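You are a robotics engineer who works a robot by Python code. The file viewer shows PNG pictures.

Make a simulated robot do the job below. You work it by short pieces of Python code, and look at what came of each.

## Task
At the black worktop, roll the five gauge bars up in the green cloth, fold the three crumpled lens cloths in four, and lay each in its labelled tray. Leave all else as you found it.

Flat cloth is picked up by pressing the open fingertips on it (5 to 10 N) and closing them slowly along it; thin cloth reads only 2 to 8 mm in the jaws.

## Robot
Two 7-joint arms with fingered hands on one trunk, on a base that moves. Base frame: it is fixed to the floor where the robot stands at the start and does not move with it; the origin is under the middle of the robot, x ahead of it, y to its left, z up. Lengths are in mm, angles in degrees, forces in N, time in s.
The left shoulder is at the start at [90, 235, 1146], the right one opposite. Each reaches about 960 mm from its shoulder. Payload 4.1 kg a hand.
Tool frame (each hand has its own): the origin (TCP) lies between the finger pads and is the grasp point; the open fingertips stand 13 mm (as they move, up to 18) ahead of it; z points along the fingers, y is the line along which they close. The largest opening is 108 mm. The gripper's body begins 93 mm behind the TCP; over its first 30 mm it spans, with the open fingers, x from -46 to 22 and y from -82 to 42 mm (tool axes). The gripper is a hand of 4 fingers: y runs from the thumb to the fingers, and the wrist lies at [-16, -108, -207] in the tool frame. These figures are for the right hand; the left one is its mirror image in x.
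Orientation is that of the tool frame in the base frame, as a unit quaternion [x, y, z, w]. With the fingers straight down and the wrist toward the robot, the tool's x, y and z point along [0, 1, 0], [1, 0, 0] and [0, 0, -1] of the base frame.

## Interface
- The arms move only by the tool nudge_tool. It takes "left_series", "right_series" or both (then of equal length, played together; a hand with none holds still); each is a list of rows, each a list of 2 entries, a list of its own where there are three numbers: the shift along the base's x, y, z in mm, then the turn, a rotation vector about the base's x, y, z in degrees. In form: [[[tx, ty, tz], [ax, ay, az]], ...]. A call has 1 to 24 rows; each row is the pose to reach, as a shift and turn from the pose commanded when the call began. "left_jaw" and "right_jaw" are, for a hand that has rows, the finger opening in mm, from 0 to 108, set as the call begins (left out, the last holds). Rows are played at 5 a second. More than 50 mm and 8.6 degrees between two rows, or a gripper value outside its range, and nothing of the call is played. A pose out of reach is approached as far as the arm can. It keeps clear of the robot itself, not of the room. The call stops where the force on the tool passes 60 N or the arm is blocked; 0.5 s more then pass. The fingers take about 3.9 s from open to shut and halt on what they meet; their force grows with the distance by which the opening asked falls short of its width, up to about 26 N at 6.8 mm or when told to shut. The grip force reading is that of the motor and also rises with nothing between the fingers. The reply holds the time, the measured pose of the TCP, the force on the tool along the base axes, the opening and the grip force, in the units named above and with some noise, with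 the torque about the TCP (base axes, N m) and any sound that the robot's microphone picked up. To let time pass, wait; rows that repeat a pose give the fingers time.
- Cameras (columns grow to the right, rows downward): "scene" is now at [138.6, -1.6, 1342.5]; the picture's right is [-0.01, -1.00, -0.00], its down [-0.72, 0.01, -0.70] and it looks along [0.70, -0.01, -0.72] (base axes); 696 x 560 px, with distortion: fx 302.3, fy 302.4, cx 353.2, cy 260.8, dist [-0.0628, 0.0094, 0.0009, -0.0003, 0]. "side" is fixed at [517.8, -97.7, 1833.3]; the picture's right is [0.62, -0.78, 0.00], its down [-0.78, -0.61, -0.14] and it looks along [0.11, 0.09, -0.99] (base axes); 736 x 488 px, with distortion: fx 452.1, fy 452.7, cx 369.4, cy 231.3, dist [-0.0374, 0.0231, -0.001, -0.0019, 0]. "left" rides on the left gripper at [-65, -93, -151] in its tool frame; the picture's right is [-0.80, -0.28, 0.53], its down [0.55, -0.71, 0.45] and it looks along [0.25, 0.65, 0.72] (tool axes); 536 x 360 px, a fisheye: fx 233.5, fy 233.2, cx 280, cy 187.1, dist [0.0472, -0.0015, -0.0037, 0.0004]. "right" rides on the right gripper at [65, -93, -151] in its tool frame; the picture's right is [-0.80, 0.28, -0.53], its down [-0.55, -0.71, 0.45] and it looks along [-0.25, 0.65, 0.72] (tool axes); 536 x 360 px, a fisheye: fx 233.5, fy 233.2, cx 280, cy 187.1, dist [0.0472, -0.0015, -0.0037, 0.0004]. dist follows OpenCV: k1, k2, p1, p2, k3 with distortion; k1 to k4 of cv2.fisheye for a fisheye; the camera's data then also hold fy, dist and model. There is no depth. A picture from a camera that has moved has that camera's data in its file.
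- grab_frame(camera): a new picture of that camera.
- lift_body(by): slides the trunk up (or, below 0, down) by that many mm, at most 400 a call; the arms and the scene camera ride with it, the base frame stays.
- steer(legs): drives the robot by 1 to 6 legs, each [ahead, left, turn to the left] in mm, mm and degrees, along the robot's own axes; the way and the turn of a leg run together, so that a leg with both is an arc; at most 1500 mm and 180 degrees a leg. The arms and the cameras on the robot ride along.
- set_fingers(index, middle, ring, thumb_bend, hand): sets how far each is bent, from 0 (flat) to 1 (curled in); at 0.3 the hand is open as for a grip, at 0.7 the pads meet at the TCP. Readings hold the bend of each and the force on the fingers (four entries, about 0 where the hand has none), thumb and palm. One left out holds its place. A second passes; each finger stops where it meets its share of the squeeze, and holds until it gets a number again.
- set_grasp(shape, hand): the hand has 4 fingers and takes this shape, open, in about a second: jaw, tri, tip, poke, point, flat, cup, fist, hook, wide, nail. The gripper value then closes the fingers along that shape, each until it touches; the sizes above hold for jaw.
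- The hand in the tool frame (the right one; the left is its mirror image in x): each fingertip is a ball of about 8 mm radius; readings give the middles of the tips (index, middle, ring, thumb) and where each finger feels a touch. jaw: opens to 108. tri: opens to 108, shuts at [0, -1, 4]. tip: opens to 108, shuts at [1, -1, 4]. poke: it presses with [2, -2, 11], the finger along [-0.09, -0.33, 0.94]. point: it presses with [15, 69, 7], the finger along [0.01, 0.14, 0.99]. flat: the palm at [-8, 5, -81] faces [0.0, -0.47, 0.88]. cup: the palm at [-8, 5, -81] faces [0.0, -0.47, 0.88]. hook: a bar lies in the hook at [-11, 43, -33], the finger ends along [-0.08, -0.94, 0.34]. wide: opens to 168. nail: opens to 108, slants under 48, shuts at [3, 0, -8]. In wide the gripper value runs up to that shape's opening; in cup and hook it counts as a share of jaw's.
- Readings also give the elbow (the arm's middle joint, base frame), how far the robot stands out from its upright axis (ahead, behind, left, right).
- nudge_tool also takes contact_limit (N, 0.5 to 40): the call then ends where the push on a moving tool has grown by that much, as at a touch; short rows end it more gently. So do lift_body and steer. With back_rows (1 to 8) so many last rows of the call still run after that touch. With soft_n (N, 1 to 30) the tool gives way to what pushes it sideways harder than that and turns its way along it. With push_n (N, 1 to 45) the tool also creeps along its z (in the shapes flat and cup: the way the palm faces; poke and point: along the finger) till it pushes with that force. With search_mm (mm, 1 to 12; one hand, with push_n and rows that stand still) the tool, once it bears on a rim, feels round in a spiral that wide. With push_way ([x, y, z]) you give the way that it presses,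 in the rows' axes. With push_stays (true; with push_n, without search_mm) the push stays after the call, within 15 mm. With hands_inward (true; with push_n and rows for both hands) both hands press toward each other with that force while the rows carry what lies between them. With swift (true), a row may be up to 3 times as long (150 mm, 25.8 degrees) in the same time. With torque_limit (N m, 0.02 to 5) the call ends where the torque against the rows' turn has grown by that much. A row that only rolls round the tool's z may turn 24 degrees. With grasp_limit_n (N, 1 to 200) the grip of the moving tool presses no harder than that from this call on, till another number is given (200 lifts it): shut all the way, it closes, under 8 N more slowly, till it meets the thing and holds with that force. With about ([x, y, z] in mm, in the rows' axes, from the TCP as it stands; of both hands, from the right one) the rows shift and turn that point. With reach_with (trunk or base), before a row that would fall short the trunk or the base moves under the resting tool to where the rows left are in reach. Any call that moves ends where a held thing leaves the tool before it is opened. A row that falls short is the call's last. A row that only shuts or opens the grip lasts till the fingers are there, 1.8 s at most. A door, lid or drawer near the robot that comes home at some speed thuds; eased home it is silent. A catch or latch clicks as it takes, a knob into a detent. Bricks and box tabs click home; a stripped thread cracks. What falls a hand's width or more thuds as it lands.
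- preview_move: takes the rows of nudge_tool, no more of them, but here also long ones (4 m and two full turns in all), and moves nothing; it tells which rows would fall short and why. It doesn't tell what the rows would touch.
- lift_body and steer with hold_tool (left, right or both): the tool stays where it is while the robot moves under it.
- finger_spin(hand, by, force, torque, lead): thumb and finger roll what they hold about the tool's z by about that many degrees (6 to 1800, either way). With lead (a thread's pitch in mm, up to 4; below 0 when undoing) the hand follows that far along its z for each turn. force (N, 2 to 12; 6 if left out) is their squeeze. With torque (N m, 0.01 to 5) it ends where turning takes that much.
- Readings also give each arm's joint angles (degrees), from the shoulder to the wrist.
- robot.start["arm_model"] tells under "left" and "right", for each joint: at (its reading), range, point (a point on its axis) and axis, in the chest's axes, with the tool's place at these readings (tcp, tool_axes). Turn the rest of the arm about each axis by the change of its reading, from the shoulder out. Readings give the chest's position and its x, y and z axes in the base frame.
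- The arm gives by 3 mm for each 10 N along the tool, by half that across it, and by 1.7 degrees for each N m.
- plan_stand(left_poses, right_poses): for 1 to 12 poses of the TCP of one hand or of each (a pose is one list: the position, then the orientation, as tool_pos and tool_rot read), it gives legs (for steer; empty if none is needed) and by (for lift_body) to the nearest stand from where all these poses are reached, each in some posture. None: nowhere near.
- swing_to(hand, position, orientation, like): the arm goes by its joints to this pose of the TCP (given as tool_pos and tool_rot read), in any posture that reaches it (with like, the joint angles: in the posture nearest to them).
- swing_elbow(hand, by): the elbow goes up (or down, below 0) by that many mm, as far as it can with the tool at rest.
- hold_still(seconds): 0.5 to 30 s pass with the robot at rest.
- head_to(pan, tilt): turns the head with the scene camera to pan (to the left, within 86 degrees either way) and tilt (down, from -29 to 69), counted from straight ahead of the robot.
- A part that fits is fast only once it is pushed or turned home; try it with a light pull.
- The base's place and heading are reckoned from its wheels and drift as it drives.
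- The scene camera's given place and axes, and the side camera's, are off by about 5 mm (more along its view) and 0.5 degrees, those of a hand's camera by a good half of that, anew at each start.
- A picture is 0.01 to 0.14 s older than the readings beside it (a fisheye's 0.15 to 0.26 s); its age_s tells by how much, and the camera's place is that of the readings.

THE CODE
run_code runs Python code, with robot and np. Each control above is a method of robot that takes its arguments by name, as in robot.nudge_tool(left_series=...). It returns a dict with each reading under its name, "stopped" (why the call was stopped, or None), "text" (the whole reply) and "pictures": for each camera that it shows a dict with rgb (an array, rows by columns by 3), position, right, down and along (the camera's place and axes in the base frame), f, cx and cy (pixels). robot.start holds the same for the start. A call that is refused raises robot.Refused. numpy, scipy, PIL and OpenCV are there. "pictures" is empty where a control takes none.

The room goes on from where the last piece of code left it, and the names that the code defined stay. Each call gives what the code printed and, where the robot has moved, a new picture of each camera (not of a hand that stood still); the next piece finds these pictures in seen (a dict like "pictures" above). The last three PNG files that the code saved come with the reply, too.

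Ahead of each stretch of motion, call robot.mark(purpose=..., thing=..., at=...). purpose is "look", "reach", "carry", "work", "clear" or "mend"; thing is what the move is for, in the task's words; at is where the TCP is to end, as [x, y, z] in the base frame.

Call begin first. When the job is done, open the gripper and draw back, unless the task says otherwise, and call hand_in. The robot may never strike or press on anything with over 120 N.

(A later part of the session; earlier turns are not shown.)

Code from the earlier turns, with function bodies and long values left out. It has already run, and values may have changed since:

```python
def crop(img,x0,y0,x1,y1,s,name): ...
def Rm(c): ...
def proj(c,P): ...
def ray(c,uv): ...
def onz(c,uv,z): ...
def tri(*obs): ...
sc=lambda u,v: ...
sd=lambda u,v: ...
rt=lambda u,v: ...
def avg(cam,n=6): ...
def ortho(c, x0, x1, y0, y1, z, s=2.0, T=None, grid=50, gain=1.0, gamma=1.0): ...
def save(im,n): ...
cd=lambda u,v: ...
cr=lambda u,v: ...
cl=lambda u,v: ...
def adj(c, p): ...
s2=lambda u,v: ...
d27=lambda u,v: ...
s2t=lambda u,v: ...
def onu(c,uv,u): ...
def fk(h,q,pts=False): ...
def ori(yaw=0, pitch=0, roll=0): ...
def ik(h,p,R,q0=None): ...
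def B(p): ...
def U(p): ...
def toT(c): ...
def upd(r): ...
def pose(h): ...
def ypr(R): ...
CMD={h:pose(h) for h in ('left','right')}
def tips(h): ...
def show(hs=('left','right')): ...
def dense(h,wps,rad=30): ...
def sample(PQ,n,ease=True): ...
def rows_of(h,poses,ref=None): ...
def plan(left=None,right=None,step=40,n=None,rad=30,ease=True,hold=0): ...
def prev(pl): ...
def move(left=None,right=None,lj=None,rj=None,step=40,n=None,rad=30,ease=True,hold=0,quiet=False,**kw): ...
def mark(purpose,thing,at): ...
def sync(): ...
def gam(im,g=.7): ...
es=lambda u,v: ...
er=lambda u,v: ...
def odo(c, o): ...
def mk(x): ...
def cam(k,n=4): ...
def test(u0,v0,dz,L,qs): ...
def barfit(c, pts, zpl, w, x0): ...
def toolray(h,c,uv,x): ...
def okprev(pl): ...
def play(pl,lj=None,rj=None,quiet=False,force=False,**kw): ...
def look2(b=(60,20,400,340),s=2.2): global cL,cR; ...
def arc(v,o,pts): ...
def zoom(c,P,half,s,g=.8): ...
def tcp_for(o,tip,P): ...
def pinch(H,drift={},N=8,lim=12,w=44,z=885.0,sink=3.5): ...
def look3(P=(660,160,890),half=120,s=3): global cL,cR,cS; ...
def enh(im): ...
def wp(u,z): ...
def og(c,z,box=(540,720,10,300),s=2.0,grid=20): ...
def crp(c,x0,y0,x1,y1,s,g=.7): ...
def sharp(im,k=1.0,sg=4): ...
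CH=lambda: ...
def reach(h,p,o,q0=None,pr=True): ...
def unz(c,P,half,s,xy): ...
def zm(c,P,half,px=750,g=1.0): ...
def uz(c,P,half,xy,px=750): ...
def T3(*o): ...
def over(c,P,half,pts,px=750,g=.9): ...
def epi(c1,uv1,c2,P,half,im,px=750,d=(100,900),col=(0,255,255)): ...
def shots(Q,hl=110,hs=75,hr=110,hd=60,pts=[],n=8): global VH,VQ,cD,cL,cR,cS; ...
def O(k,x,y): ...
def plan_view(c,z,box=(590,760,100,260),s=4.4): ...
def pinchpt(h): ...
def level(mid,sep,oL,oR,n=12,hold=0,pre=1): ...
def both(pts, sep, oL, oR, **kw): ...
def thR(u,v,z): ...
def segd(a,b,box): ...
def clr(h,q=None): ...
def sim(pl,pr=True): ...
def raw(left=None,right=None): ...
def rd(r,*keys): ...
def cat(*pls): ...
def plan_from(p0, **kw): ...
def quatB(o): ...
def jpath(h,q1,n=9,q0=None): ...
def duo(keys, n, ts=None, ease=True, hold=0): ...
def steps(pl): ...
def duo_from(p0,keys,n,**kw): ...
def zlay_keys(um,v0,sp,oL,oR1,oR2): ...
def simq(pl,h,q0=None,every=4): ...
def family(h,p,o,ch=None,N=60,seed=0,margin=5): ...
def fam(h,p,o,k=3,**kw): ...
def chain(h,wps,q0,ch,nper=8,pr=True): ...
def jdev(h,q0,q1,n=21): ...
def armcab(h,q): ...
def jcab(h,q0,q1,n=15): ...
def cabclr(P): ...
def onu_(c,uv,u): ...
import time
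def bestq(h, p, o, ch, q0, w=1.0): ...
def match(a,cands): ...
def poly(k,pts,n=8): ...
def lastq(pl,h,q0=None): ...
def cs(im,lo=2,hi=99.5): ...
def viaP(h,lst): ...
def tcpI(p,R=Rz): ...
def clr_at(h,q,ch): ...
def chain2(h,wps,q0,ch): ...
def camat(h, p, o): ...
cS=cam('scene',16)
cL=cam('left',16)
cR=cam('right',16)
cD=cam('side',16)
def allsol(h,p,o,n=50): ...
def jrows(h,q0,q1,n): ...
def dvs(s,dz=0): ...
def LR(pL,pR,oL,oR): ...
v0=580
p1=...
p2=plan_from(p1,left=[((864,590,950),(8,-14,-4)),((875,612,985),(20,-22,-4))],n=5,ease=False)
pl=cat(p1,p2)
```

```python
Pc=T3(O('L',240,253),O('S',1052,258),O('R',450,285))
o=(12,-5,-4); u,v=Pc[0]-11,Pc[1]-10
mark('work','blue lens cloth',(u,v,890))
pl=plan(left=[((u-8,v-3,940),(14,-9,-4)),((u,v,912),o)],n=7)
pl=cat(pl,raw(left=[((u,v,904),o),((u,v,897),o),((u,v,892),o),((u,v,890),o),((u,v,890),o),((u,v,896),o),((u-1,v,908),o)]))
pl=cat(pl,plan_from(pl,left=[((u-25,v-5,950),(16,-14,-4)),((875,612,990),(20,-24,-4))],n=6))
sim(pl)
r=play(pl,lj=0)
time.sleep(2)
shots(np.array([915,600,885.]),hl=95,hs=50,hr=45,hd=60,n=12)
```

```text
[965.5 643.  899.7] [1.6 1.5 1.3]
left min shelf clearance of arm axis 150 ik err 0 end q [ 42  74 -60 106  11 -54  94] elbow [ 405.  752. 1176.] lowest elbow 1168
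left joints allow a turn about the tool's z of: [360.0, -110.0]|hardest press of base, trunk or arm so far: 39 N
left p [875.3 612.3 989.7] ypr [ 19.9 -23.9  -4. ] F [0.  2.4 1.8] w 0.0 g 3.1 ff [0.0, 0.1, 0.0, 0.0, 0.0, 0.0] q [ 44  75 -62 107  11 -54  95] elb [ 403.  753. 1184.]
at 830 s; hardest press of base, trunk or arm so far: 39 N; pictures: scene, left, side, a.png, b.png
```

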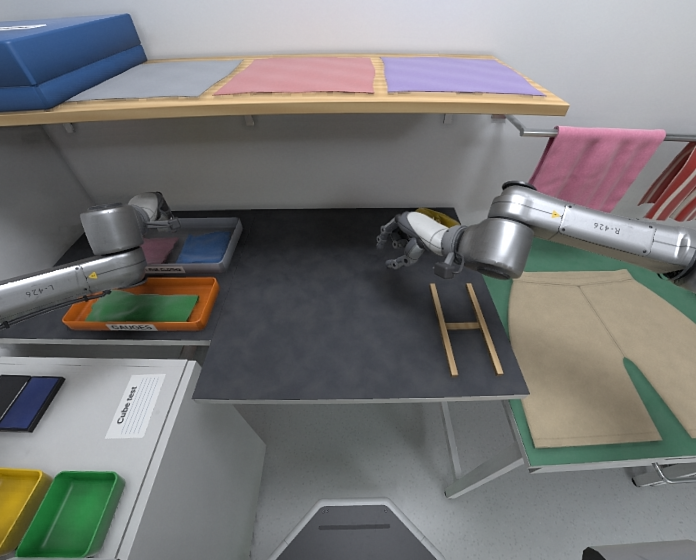

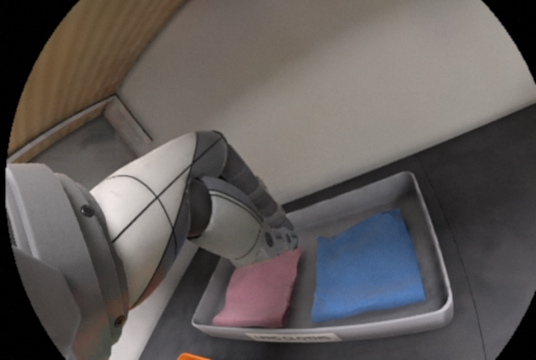

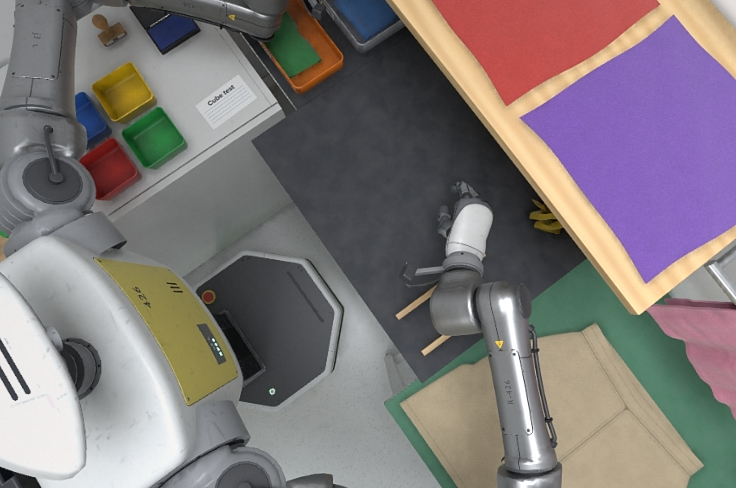

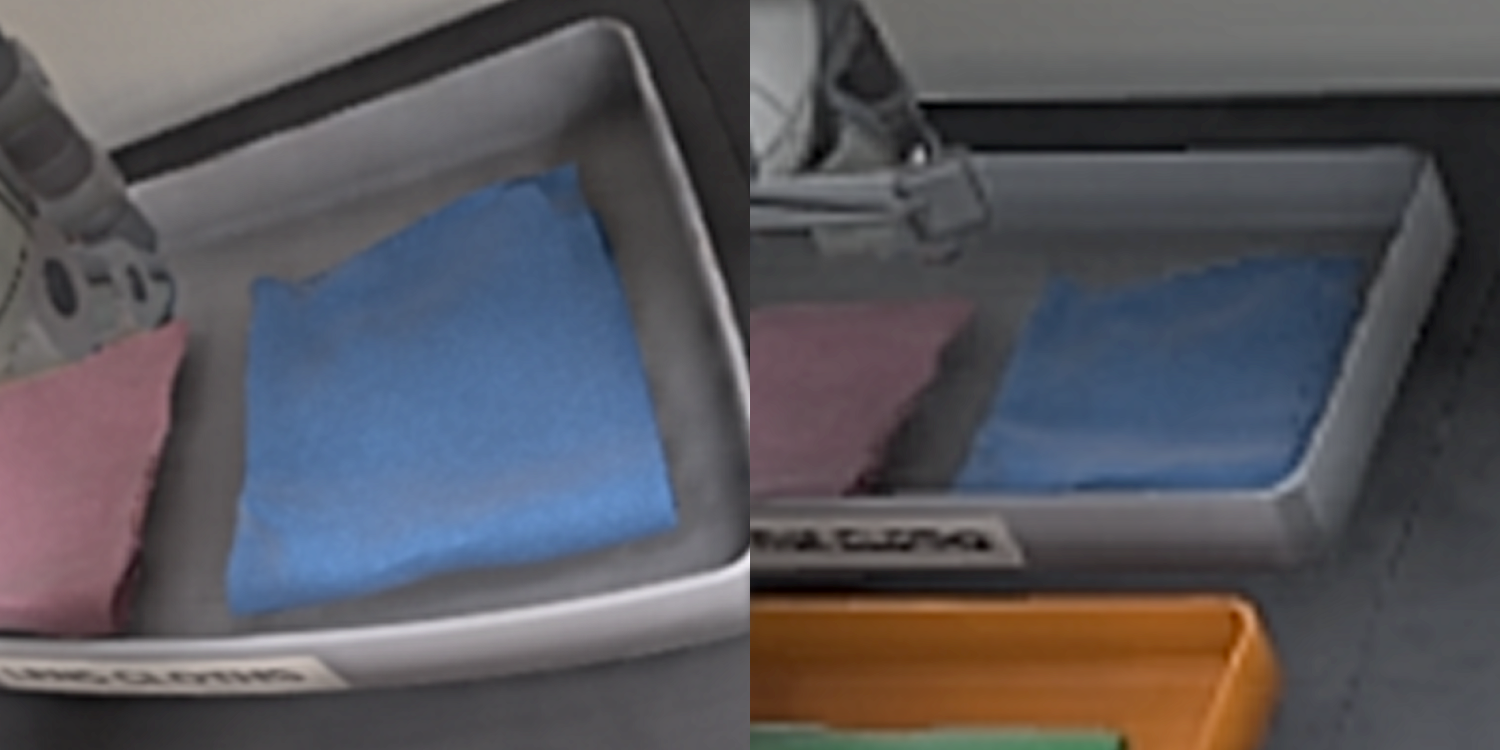

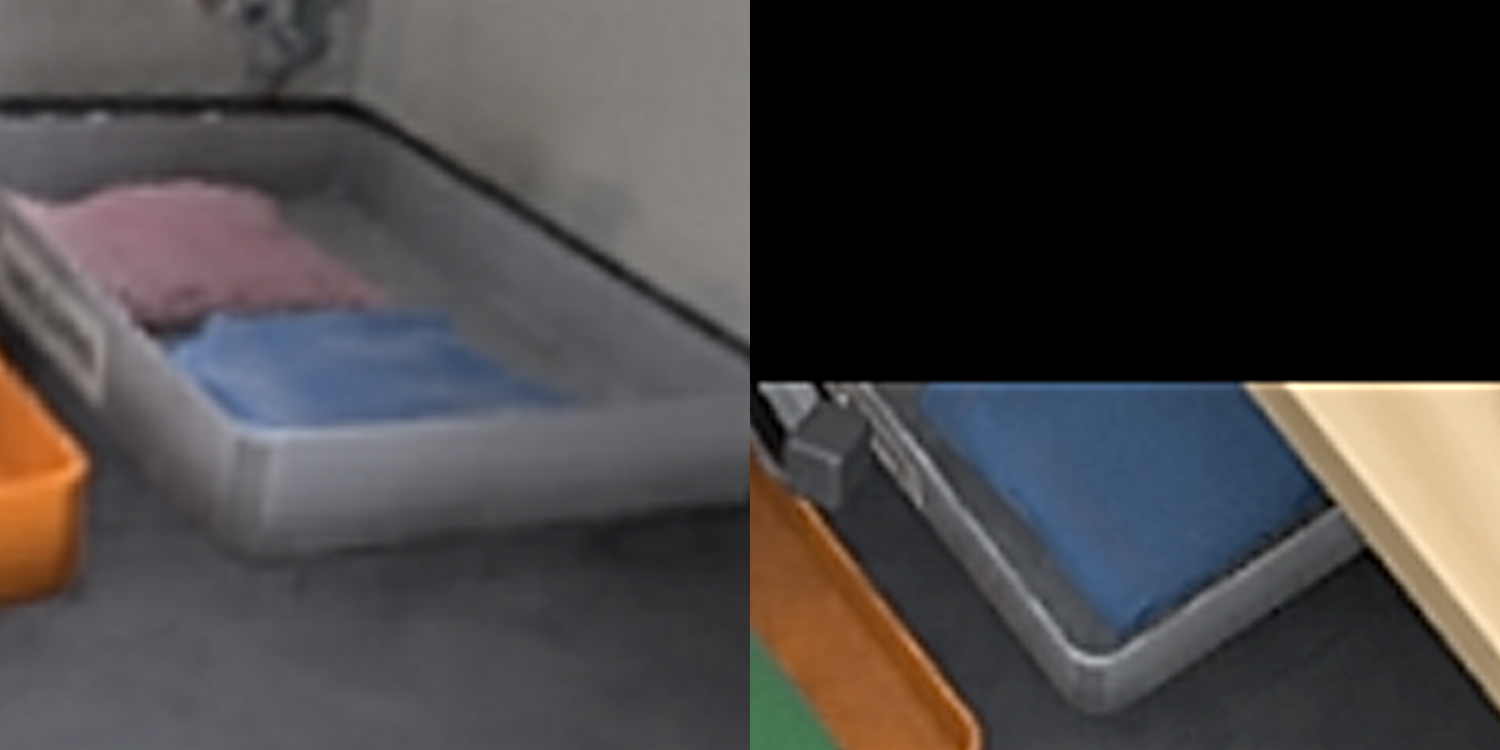

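```python
shots(np.array([970,-70,890.]),hl=40,hs=48,hr=60,hd=45,n=16)
```

```text
at 830 s; hardest press of base, trunk or arm so far: 39 N; pictures: a.png, b.png
```

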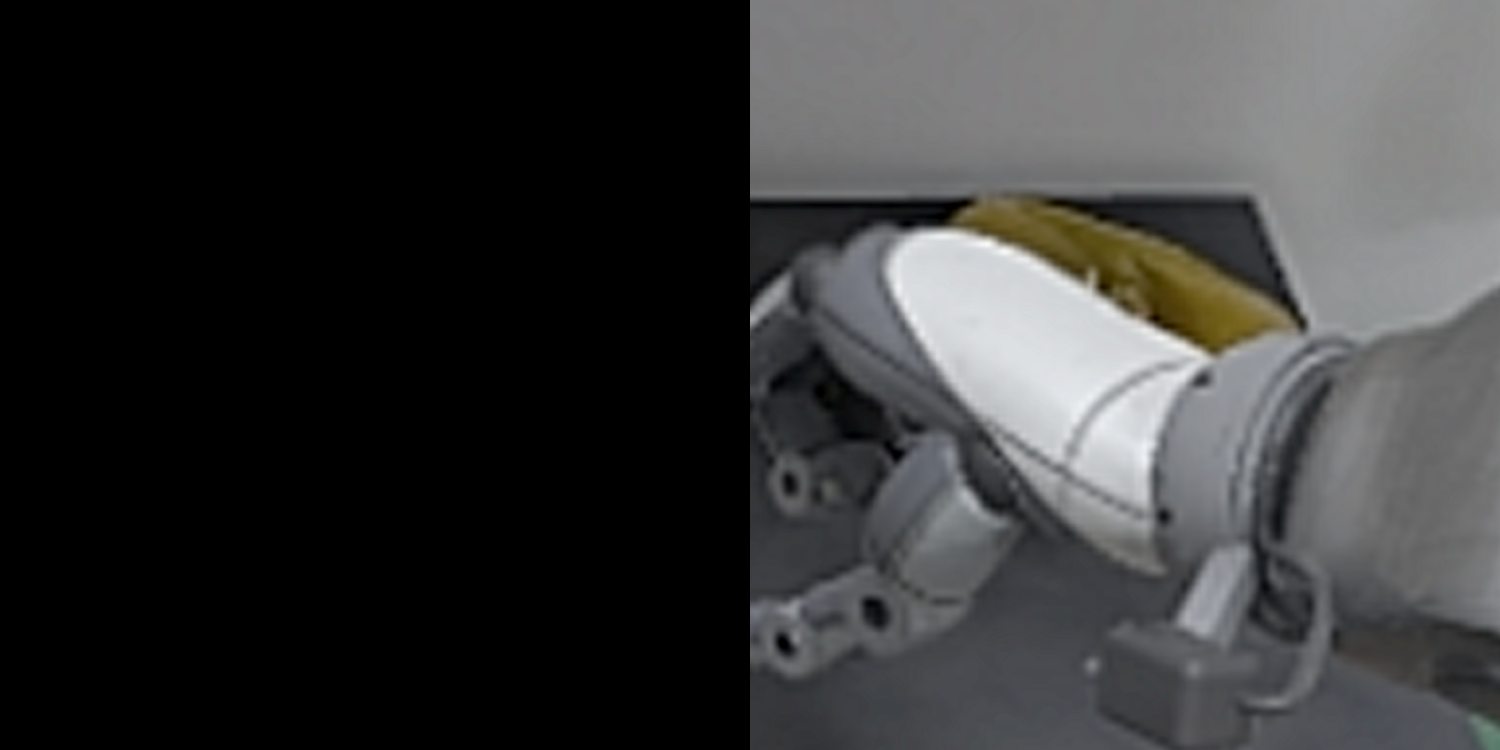

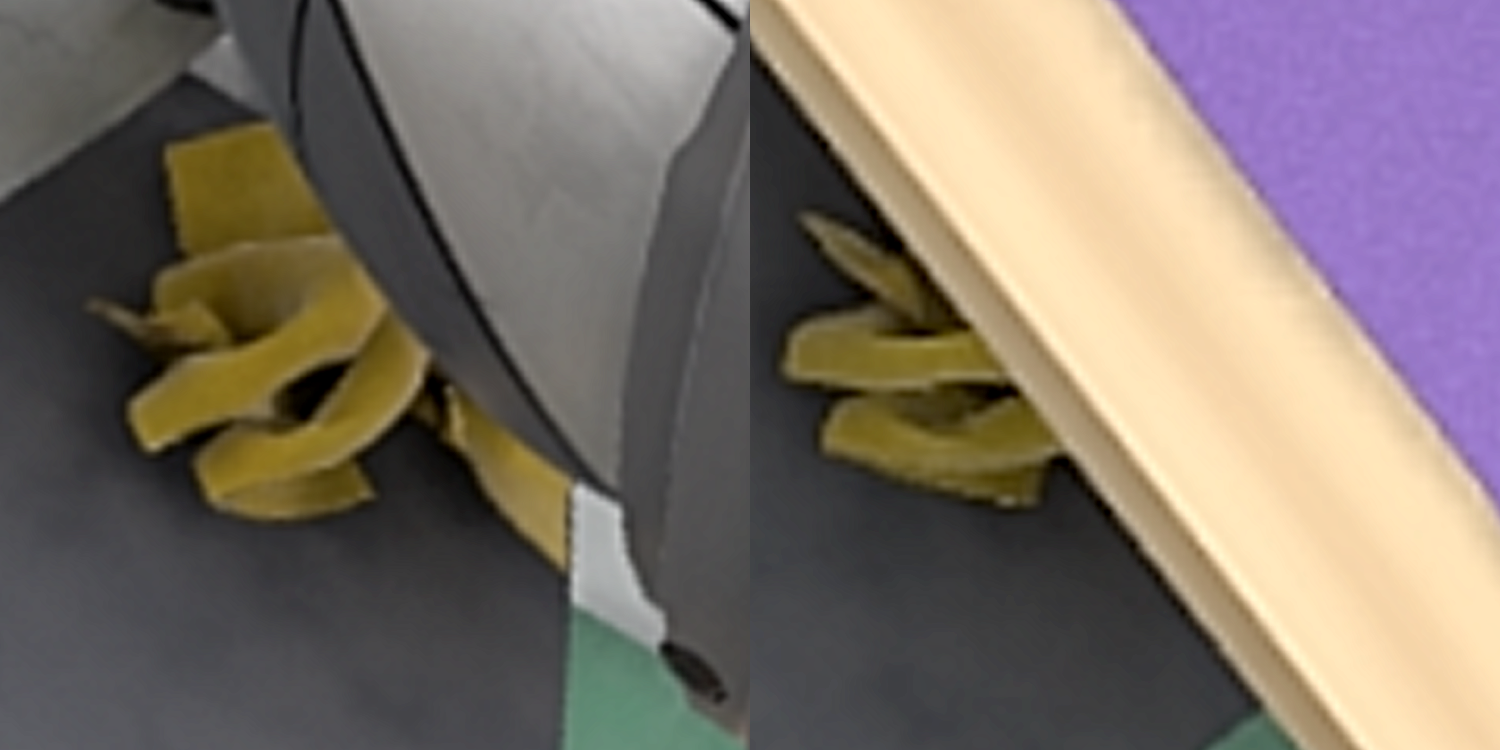

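```python
T3(O('R',148,450),O('D',783,372)); T3(O('R',128,408),O('D',790,335)); T3(O('R',88,303),O('D',800,215)); T3(O('R',210,505),O('D',822,450)); T3(O('R',375,495),O('D',1035,503))
D1=poly('D',[(790,352),(880,358),(1000,358)]); D2=poly('D',[(825,425),(880,445),(950,450),(1040,430)])
for p in [(150,420),(200,390),(250,370),(300,335),(340,290)]: print(p,match(O('R',*p),D1))
for p in [(210,470),(260,460),(320,440),(370,400),(400,360)]: print(p,match(O('R',*p),D2))
save(np.hstack([ortho(cD,860,1100,-170,60,885,s=3,grid=25,gamma=.7),ortho(cR,860,1100,-170,60,885,s=3,grid=25,gamma=.7)]),'a.png')
```

```text
[903.  -18.4 878.5] [0.1 0.1]
[910.2 -10.4 880.1] [1.6 1.6]
[928.9  12.7 887.1] [1.1 1.1]
[899.2 -39.7 877.4] [0.8 0.8]
[934.4 -82.6 881. ] [0.8 0.8]
(150, 420) (array([905.3, -14.6, 884.8]), np.float64(0.5), 0)
(200, 390) (array([902.2, -17.7, 903. ]), np.float64(0.2), 2)
(250, 370) (array([910.5, -26. , 909.8]), np.float64(0.0), 7)
(300, 335) (array([908.4, -28.8, 927.1]), np.float64(0.3), 9)
(340, 290) (array([899.5, -27. , 948. ]), np.float64(0.2), 9)
(210, 470) (array([900.9, -34.2, 885.2]), np.float64(1.1), 0)
(260, 460) (array([900.1, -40.3, 896.8]), np.float64(0.0), 4)
(320, 440) (array([905. , -49.5, 907.5]), np.float64(0.0), 11)
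(370, 400) (array([900. , -50.1, 927.7]), np.float64(0.0), 13)
(400, 360) (array([888.4, -45.1, 947.8]), np.float64(0.1), 11)
at 830 s; hardest press of base, trunk or arm so far: 39 N; pictures: a.png
```

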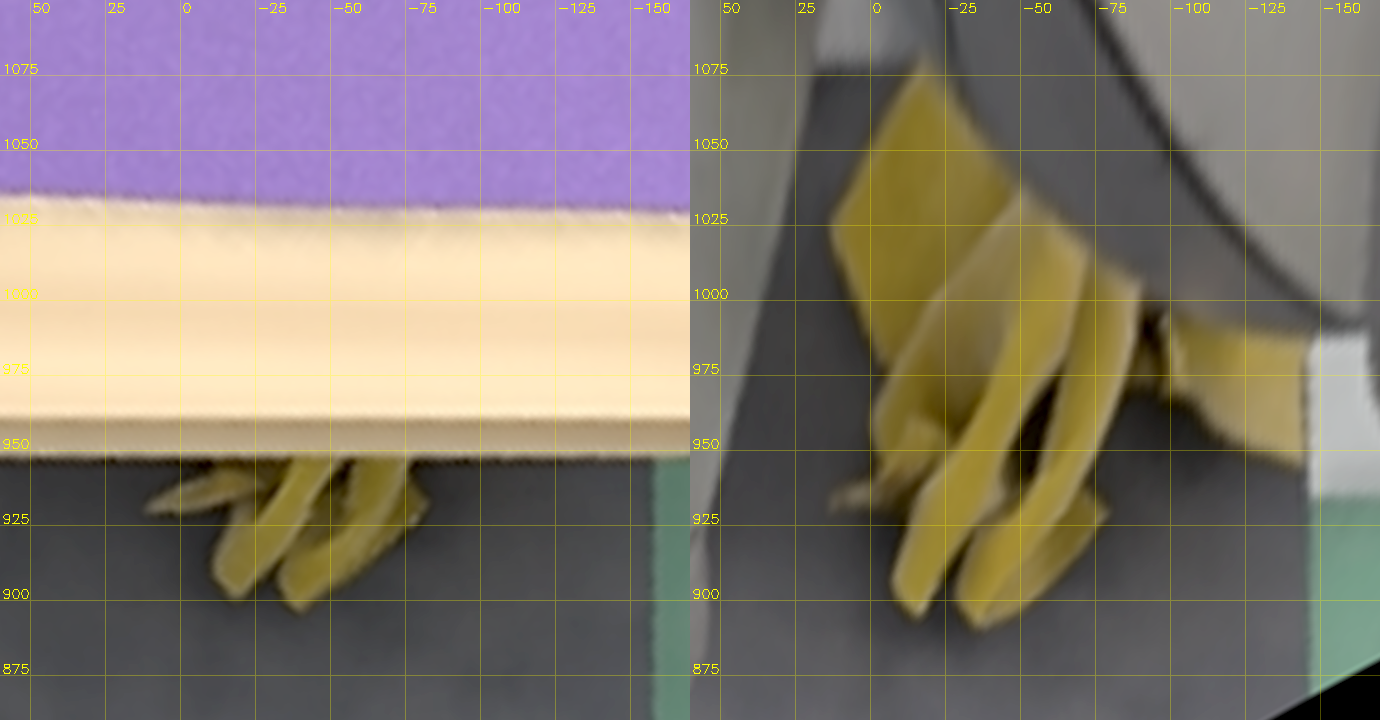

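```python
for o in [(0,-5,-45),(-10,-5,-45),(10,-5,-40),(0,-10,-30)]:
    pl=plan(left=[((860,420,1010),(5,-22,-15)),((890,130,960),(o[0],-12,o[2]+5)),((932,0,892),o)],right=[((700,-120,1040),(15,-25,20))],n=20)
    print(o); sim(pl); print(lastq(pl,'left'),okprev(pl))
```

```text
(0, -5, -45)
left min shelf clearance of arm axis 158 ik err 0 end q [ 59  11 -67  62  24 -27  97] elbow [ 574.  399. 1048.] lowest elbow 1046
right min shelf clearance of arm axis 201 ik err 0 end q [  66   99  -84  119 -119    2 -128] elbow [ 323. -429. 1329.] lowest elbow 1185
(array([ 59.,  11., -67.,  62.,  24., -27.,  97.]), 161, 0, array([ 574.,  399., 1048.])) True
(-10, -5, -45)
left min shelf clearance of arm axis 157 ik err 0 end q [ 66  14 -78  59  48 -16  81] elbow [ 597.  404. 1091.] lowest elbow 1083
right min shelf clearance of arm axis 201 ik err 0 end q [  66   99  -84  119 -119    2 -128] elbow [ 323. -429. 1329.] lowest elbow 1185
(array([ 66.,  14., -78.,  59.,  48., -16.,  81.]), 187, 0, array([ 597.,  404., 1091.])) True
(10, -5, -40)
left min shelf clearance of arm axis 158 ik err 0 end q [ 58   9 -67  63  12 -41 108] elbow [ 570.  382. 1043.] lowest elbow 1042
right min shelf clearance of arm axis 201 ik err 0 end q [  66   99  -84  119 -119    2 -128] elbow [ 323. -429. 1329.] lowest elbow 1185
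(array([ 58.,   9., -67.,  63.,  12., -41., 108.]), 162, 0, array([ 570.,  382., 1043.])) True
(0, -10, -30)
left min shelf clearance of arm axis 156 ik err 0 end q [ 63  10 -71  63  18 -40  97] elbow [ 583.  382. 1066.] lowest elbow 1066
right min shelf clearance of arm axis 201 ik err 0 end q [  66   99  -84  119 -119    2 -128] elbow [ 323. -429. 1329.] lowest elbow 1185
(array([ 63.,  10., -71.,  63.,  18., -40.,  97.]), 194, 0, array([ 583.,  382., 1066.])) True
at 830 s; hardest press of base, trunk or arm so far: 39 N; pictures: scene, side
```

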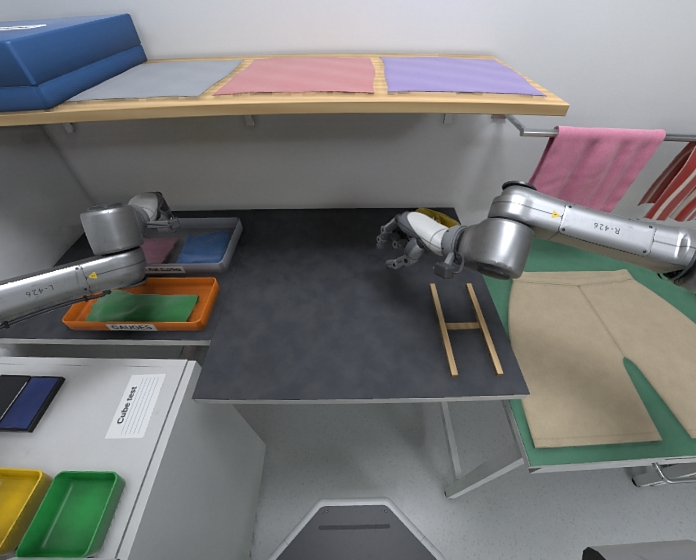

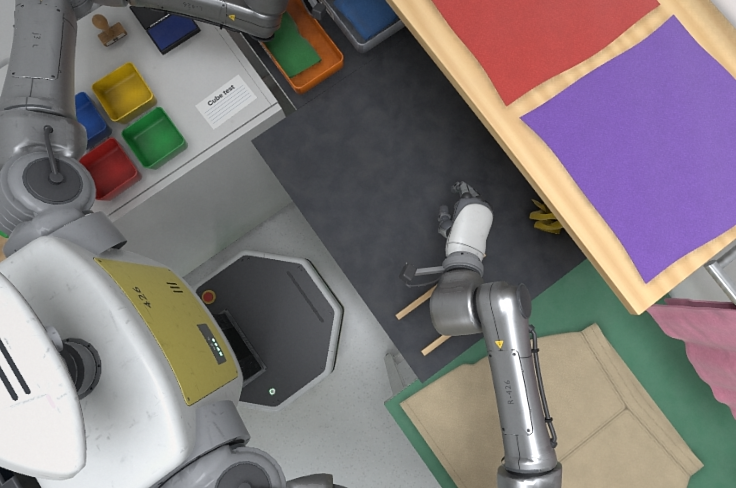

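```python
oY=(-6,-6,-45)
pl=plan(left=[((860,420,1010),(5,-20,-15)),((895,160,965),(-5,-12,-38)),((918,62,922),oY)],right=[((740,-60,1020),(18,-25,18)),((760,-190,1010),(15,-25,15))],n=16)
sim(pl); print(lastq(pl,'left'))
mark('reach','yellow lens cloth',(932,0,892))
r=play(pl,lj=30)
print(tips('left'))
shots(np.array([940,-10,890.]),hl=65,hs=38,hr=55,hd=32,n=16)
```

```text
left min shelf clearance of arm axis 150 ik err 0 end q [ 59  24 -69  76  34 -26  89] elbow [ 580.  480. 1072.] lowest elbow 1072
right min shelf clearance of arm axis 201 ik err 0 end q [  89   93 -114  105 -131   -7 -116] elbow [ 366. -412. 1350.] lowest elbow 1186
(array([ 59.,  24., -69.,  76.,  34., -26.,  89.]), 178, 0, array([ 580.,  480., 1072.]))
left joints allow a turn about the tool's z of: [70.0, -100.0]|right joints allow a turn about the tool's z of: [0.0, -100.0]|hardest press of base, trunk or arm so far: 39 N
left p [918.5  62.5 921.8] ypr [ -6.   -5.9 -45. ] F [-1.1  2.1  0. ] w 30.4 g 0.1 ff [0.0, 0.0, 0.0, 0.1, 0.0, 0.0] q [ 59  24 -68  77  35 -26  88] elb [ 576.  482. 1070.]
right p [ 760.4 -189.2 1009.2] ypr [ 15.1 -25.1  15.2] F [-0.2  1.  -0.6] w 26.2 g 0.1 ff [0.0, 0.0, 0.0, 0.0, 0.0, 0.1] q [  90   94 -115  106 -127   -8 -121] elb [ 363. -413. 1351.]
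[[942.5  56.  921. ]
 [916.  105.8 950.9]
 [914.9 124.6 944.7]
 [894.6  63.9 917. ]]
at 835 s; hardest press of base, trunk or arm so far: 39 N; pictures: scene, right, left, side, a.png, b.png
```

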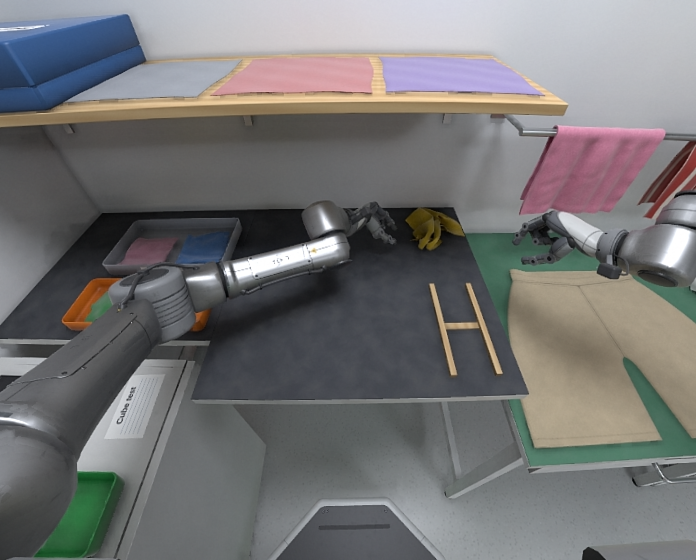

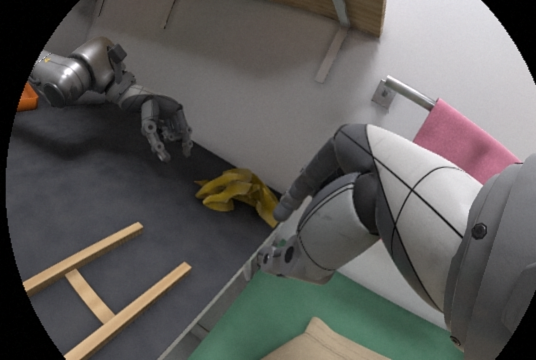

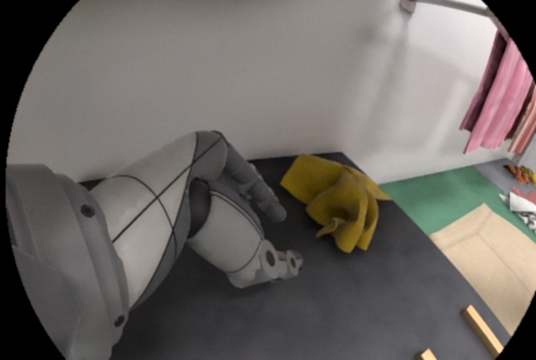

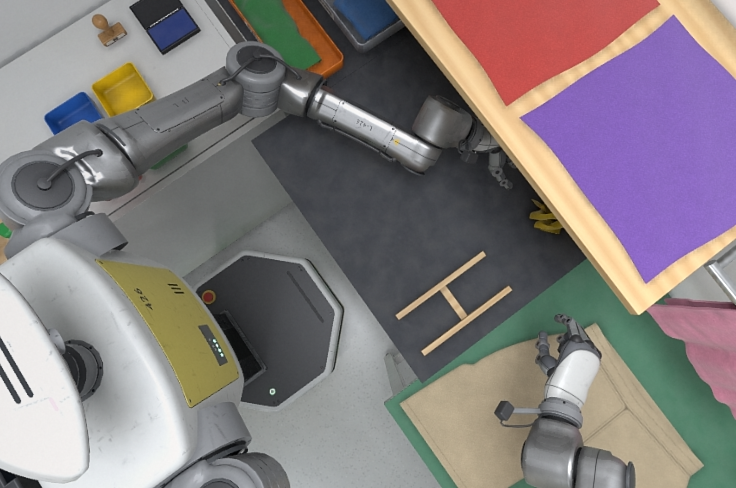

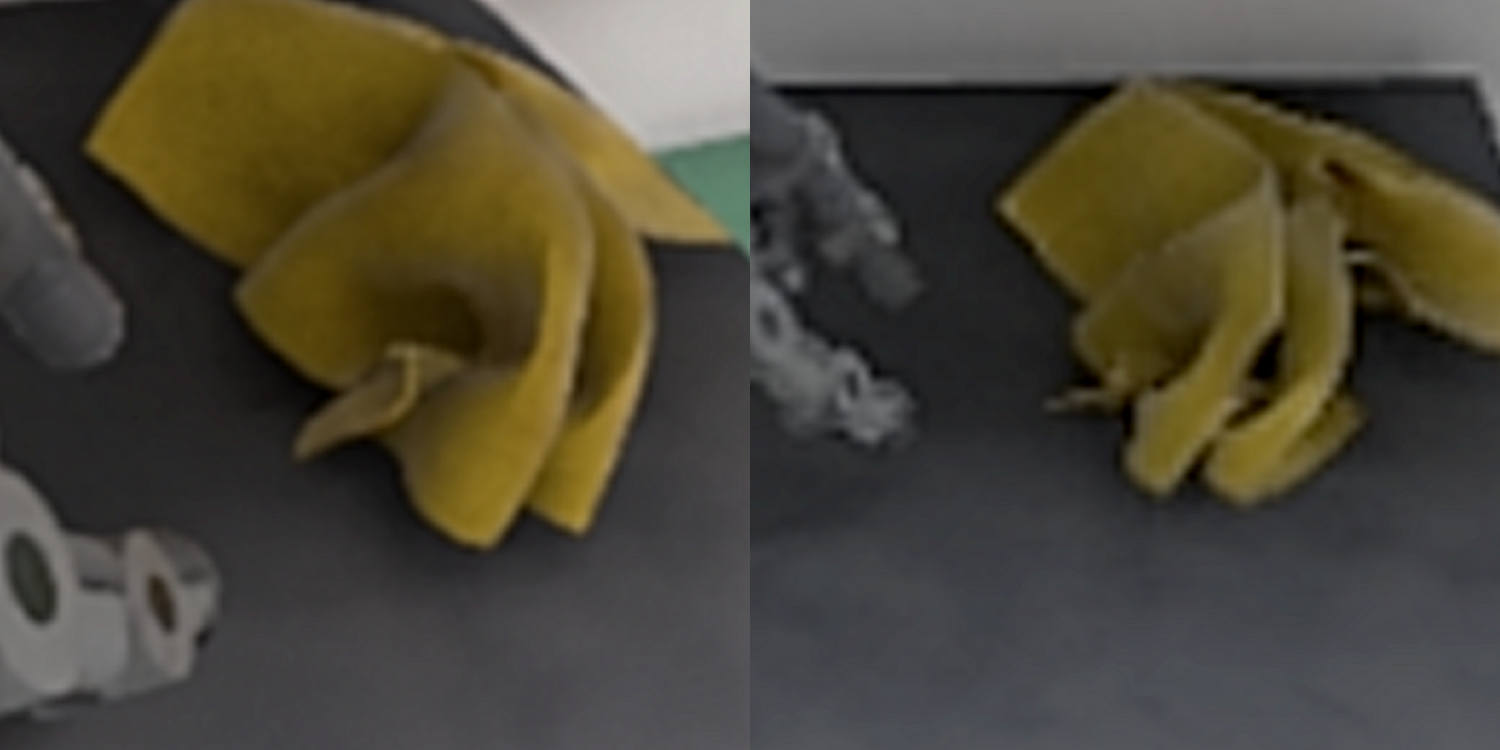

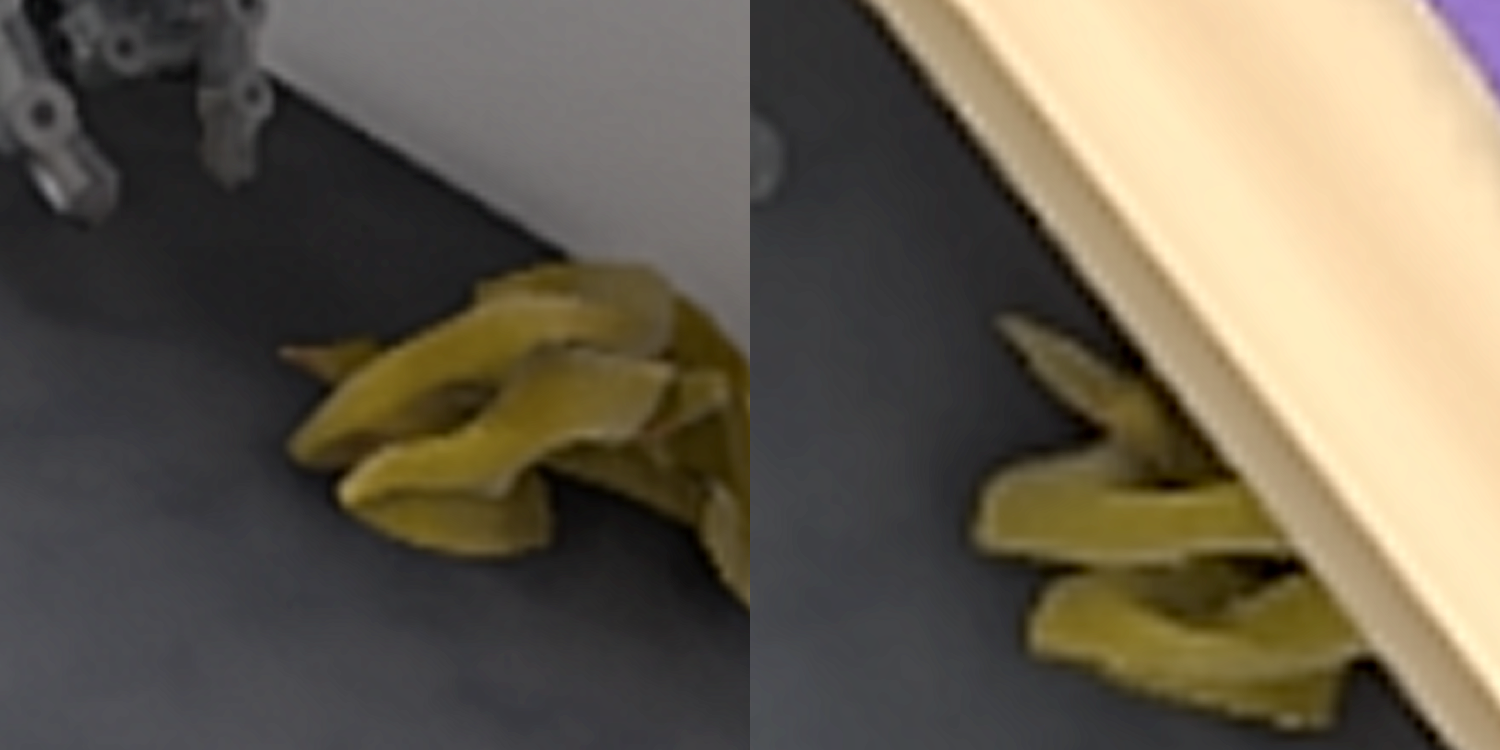

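```python
T3(O('L',297,460),O('S',1045,405),O('R',278,353),O('D',997,320))
T3(O('L',405,348),O('S',1122,358),O('R',365,338))
T3(O('L',408,405),O('S',1115,400),O('D',1112,405))
T3(O('L',465,362),O('S',1170,372))
T3(O('L',375,435),O('S',1130,412),O('D',1108,440))
T3(O('L',235,297),O('S',1075,330))
print('far corner'); T3(O('L',87,150),O('S',1000,208))
T3(O('L',487,547),O('S',1160,495),O('R',290,455),O('D',975,545))
T3(O('L',580,535),O('S',1245,503),O('R',340,497),O('D',1030,650))
T3(O('L',555,235),O('S',1262,200),O('R',520,298))
```

```text
[928.   13.6 887.6] [0.7 1.6 1.6 1.9]
[933.7  -7.2 902.9] [1.4 1.2 0.3]
[933.2 -10.8 888.5] [2.6 4.6 2.9]
[928.7 -19.3 901.4] [0.6 0.6]
[938.2 -15.6 874.3] [1.6 3.3 3.4]
[980.2  -4.4 873.7] [0.7 0.7]
far corner
[1023.2   13.8  885. ] [0.1 0.1]
[901.9 -16.2 879.9] [0.8 1.3 1.4 3. ]
[897.3 -37.4 880.9] [1.8 0.6 2.1 2.9]
[944.3 -40.8 932.5] [12.7 12.5  1.4]
at 835 s; hardest press of base, trunk or arm so far: 39 N; pictures: none, as the robot has not moved
```

```python
oY=(10,-17,-42)
pl=plan(left=viaP('left',[((926,24,895),oY),((933,-2,888),oY)]),n=6,rad=15)
sim(pl); print(lastq(pl,'left'))
r=play(pl,lj=24)
print(tips('left'))
shots(np.array([935,-5,890.]),hl=55,hs=25,hr=35,hd=25,n=12)
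```

```text
left min shelf clearance of arm axis 238 ik err 0 end q [ 49   4 -55  61 -12 -35 106] elbow [530. 366. 990.] lowest elbow 988
(array([ 49.,   4., -55.,  61., -12., -35., 106.]), 182, 0, array([530., 366., 990.]))
left joints allow a turn about the tool's z of: [80.0, -70.0]|hardest press of base, trunk or arm so far: 39 N
left p [932.6   1.2 890.5] ypr [  9.7 -17.  -41.7] F [-1.3  0.8  0.7] w 21.8 g 0.1 ff [0.0, 0.1, 0.1, 0.1, 0.2, 0.1] q [ 49   3 -55  62 -12 -36 105] elb [527. 369. 990.]
[[953.8   0.4 892.8]
 [913.   40.5 919.7]
 [907.4  57.6 914.4]
 [915.2  -3.3 881.5]]
at 836 s; hardest press of base, trunk or arm so far: 39 N; pictures: scene, left, side, a.png, b.png
```

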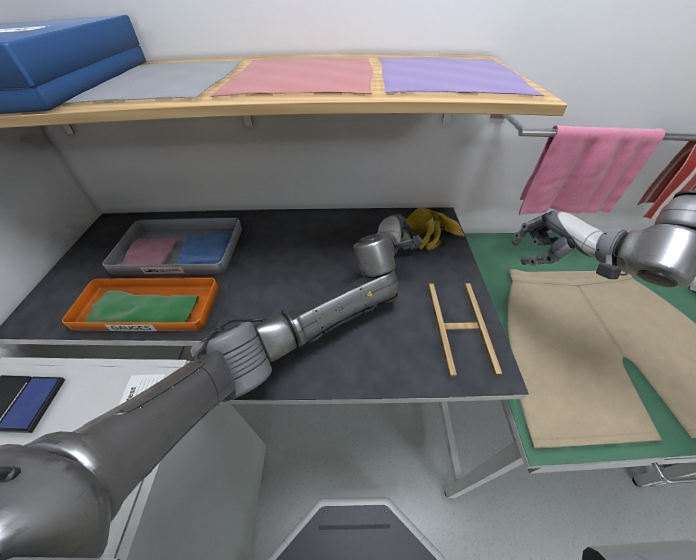

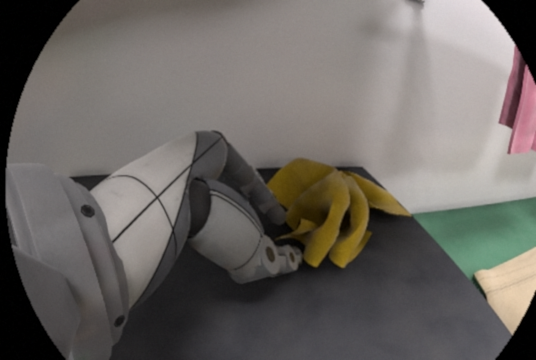

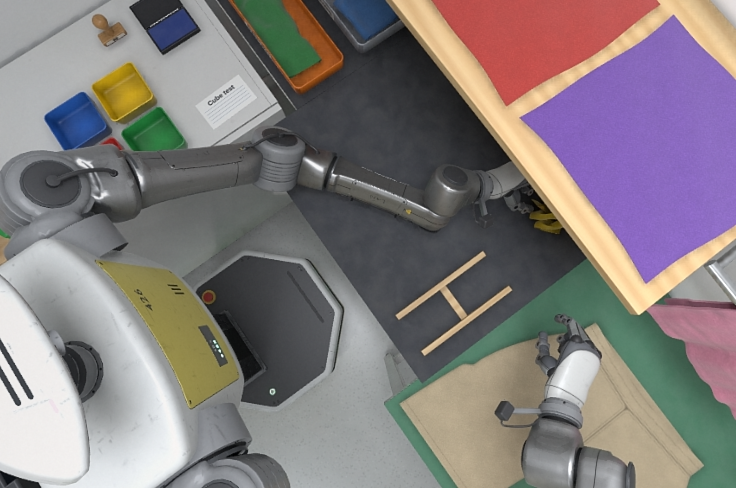

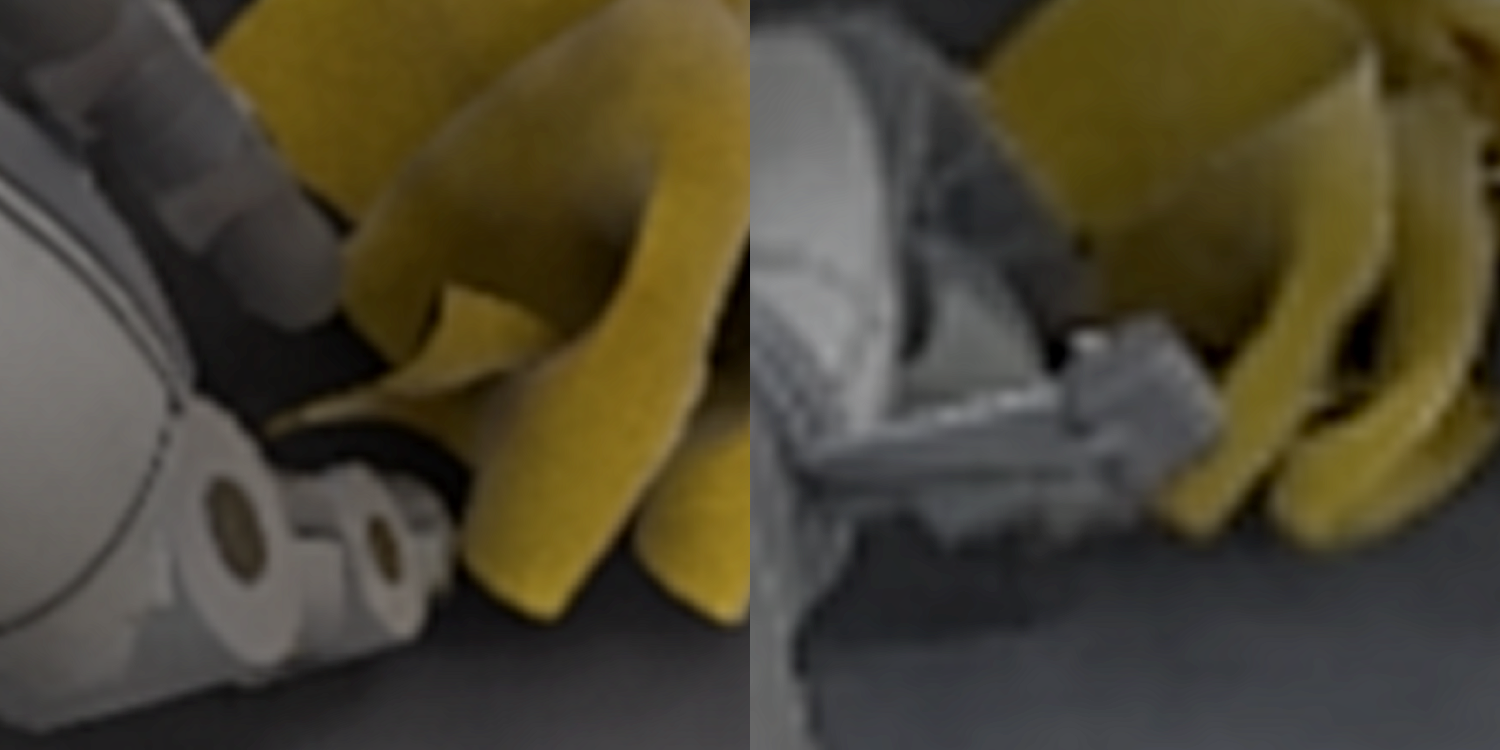

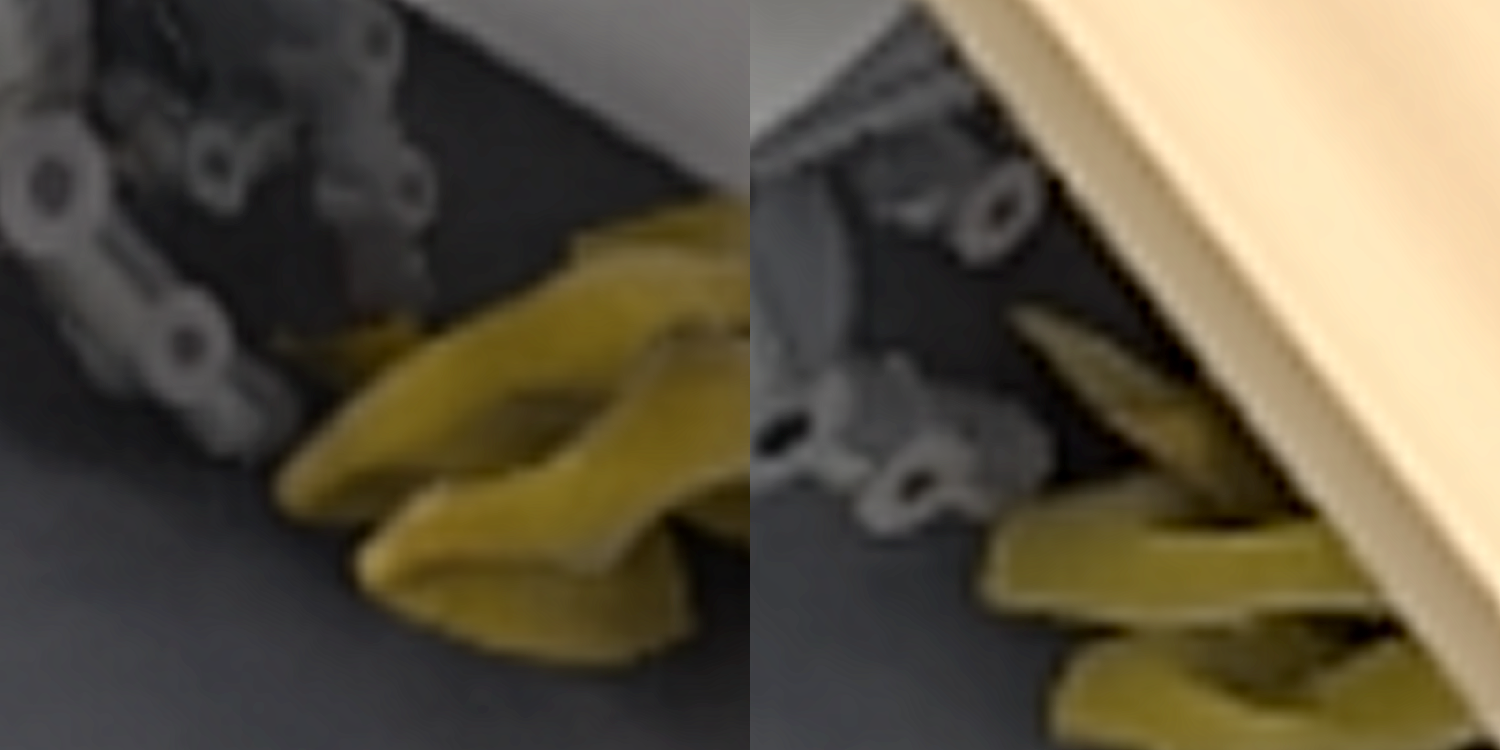

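```python
mark('work','yellow lens cloth',(933,-1,890))
p=CMD['left'][0]+[0.5,-2.5,-0.5]
r=play(raw(left=[(p,oY)]*7),lj=0,grasp_limit_n=12)
print(tips('left'))
shots(np.array([935,-5,890.]),hl=55,hs=25,hr=35,hd=25,n=8)
```

```text
left joints allow a turn about the tool's z of: [80.0, -70.0]|hardest press of base, trunk or arm so far: 39 N
left p [932.8  -0.7 890. ] ypr [  9.8 -17.  -41.7] F [-2.5  3.3  0.2] w 0.0 g 12.8 ff [0.1, 0.0, 0.0, 0.0, 0.0, 0.1] q [ 49   3 -55  61 -12 -35 105] elb [526. 367. 990.]
[[940.5  -3.4 889.5]
 [911.4  40.5 922.9]
 [906.4  58.3 916. ]
 [926.5  -5.5 885.1]]
at 838 s; hardest press of base, trunk or arm so far: 39 N; pictures: scene, left, side, a.png, b.png
```

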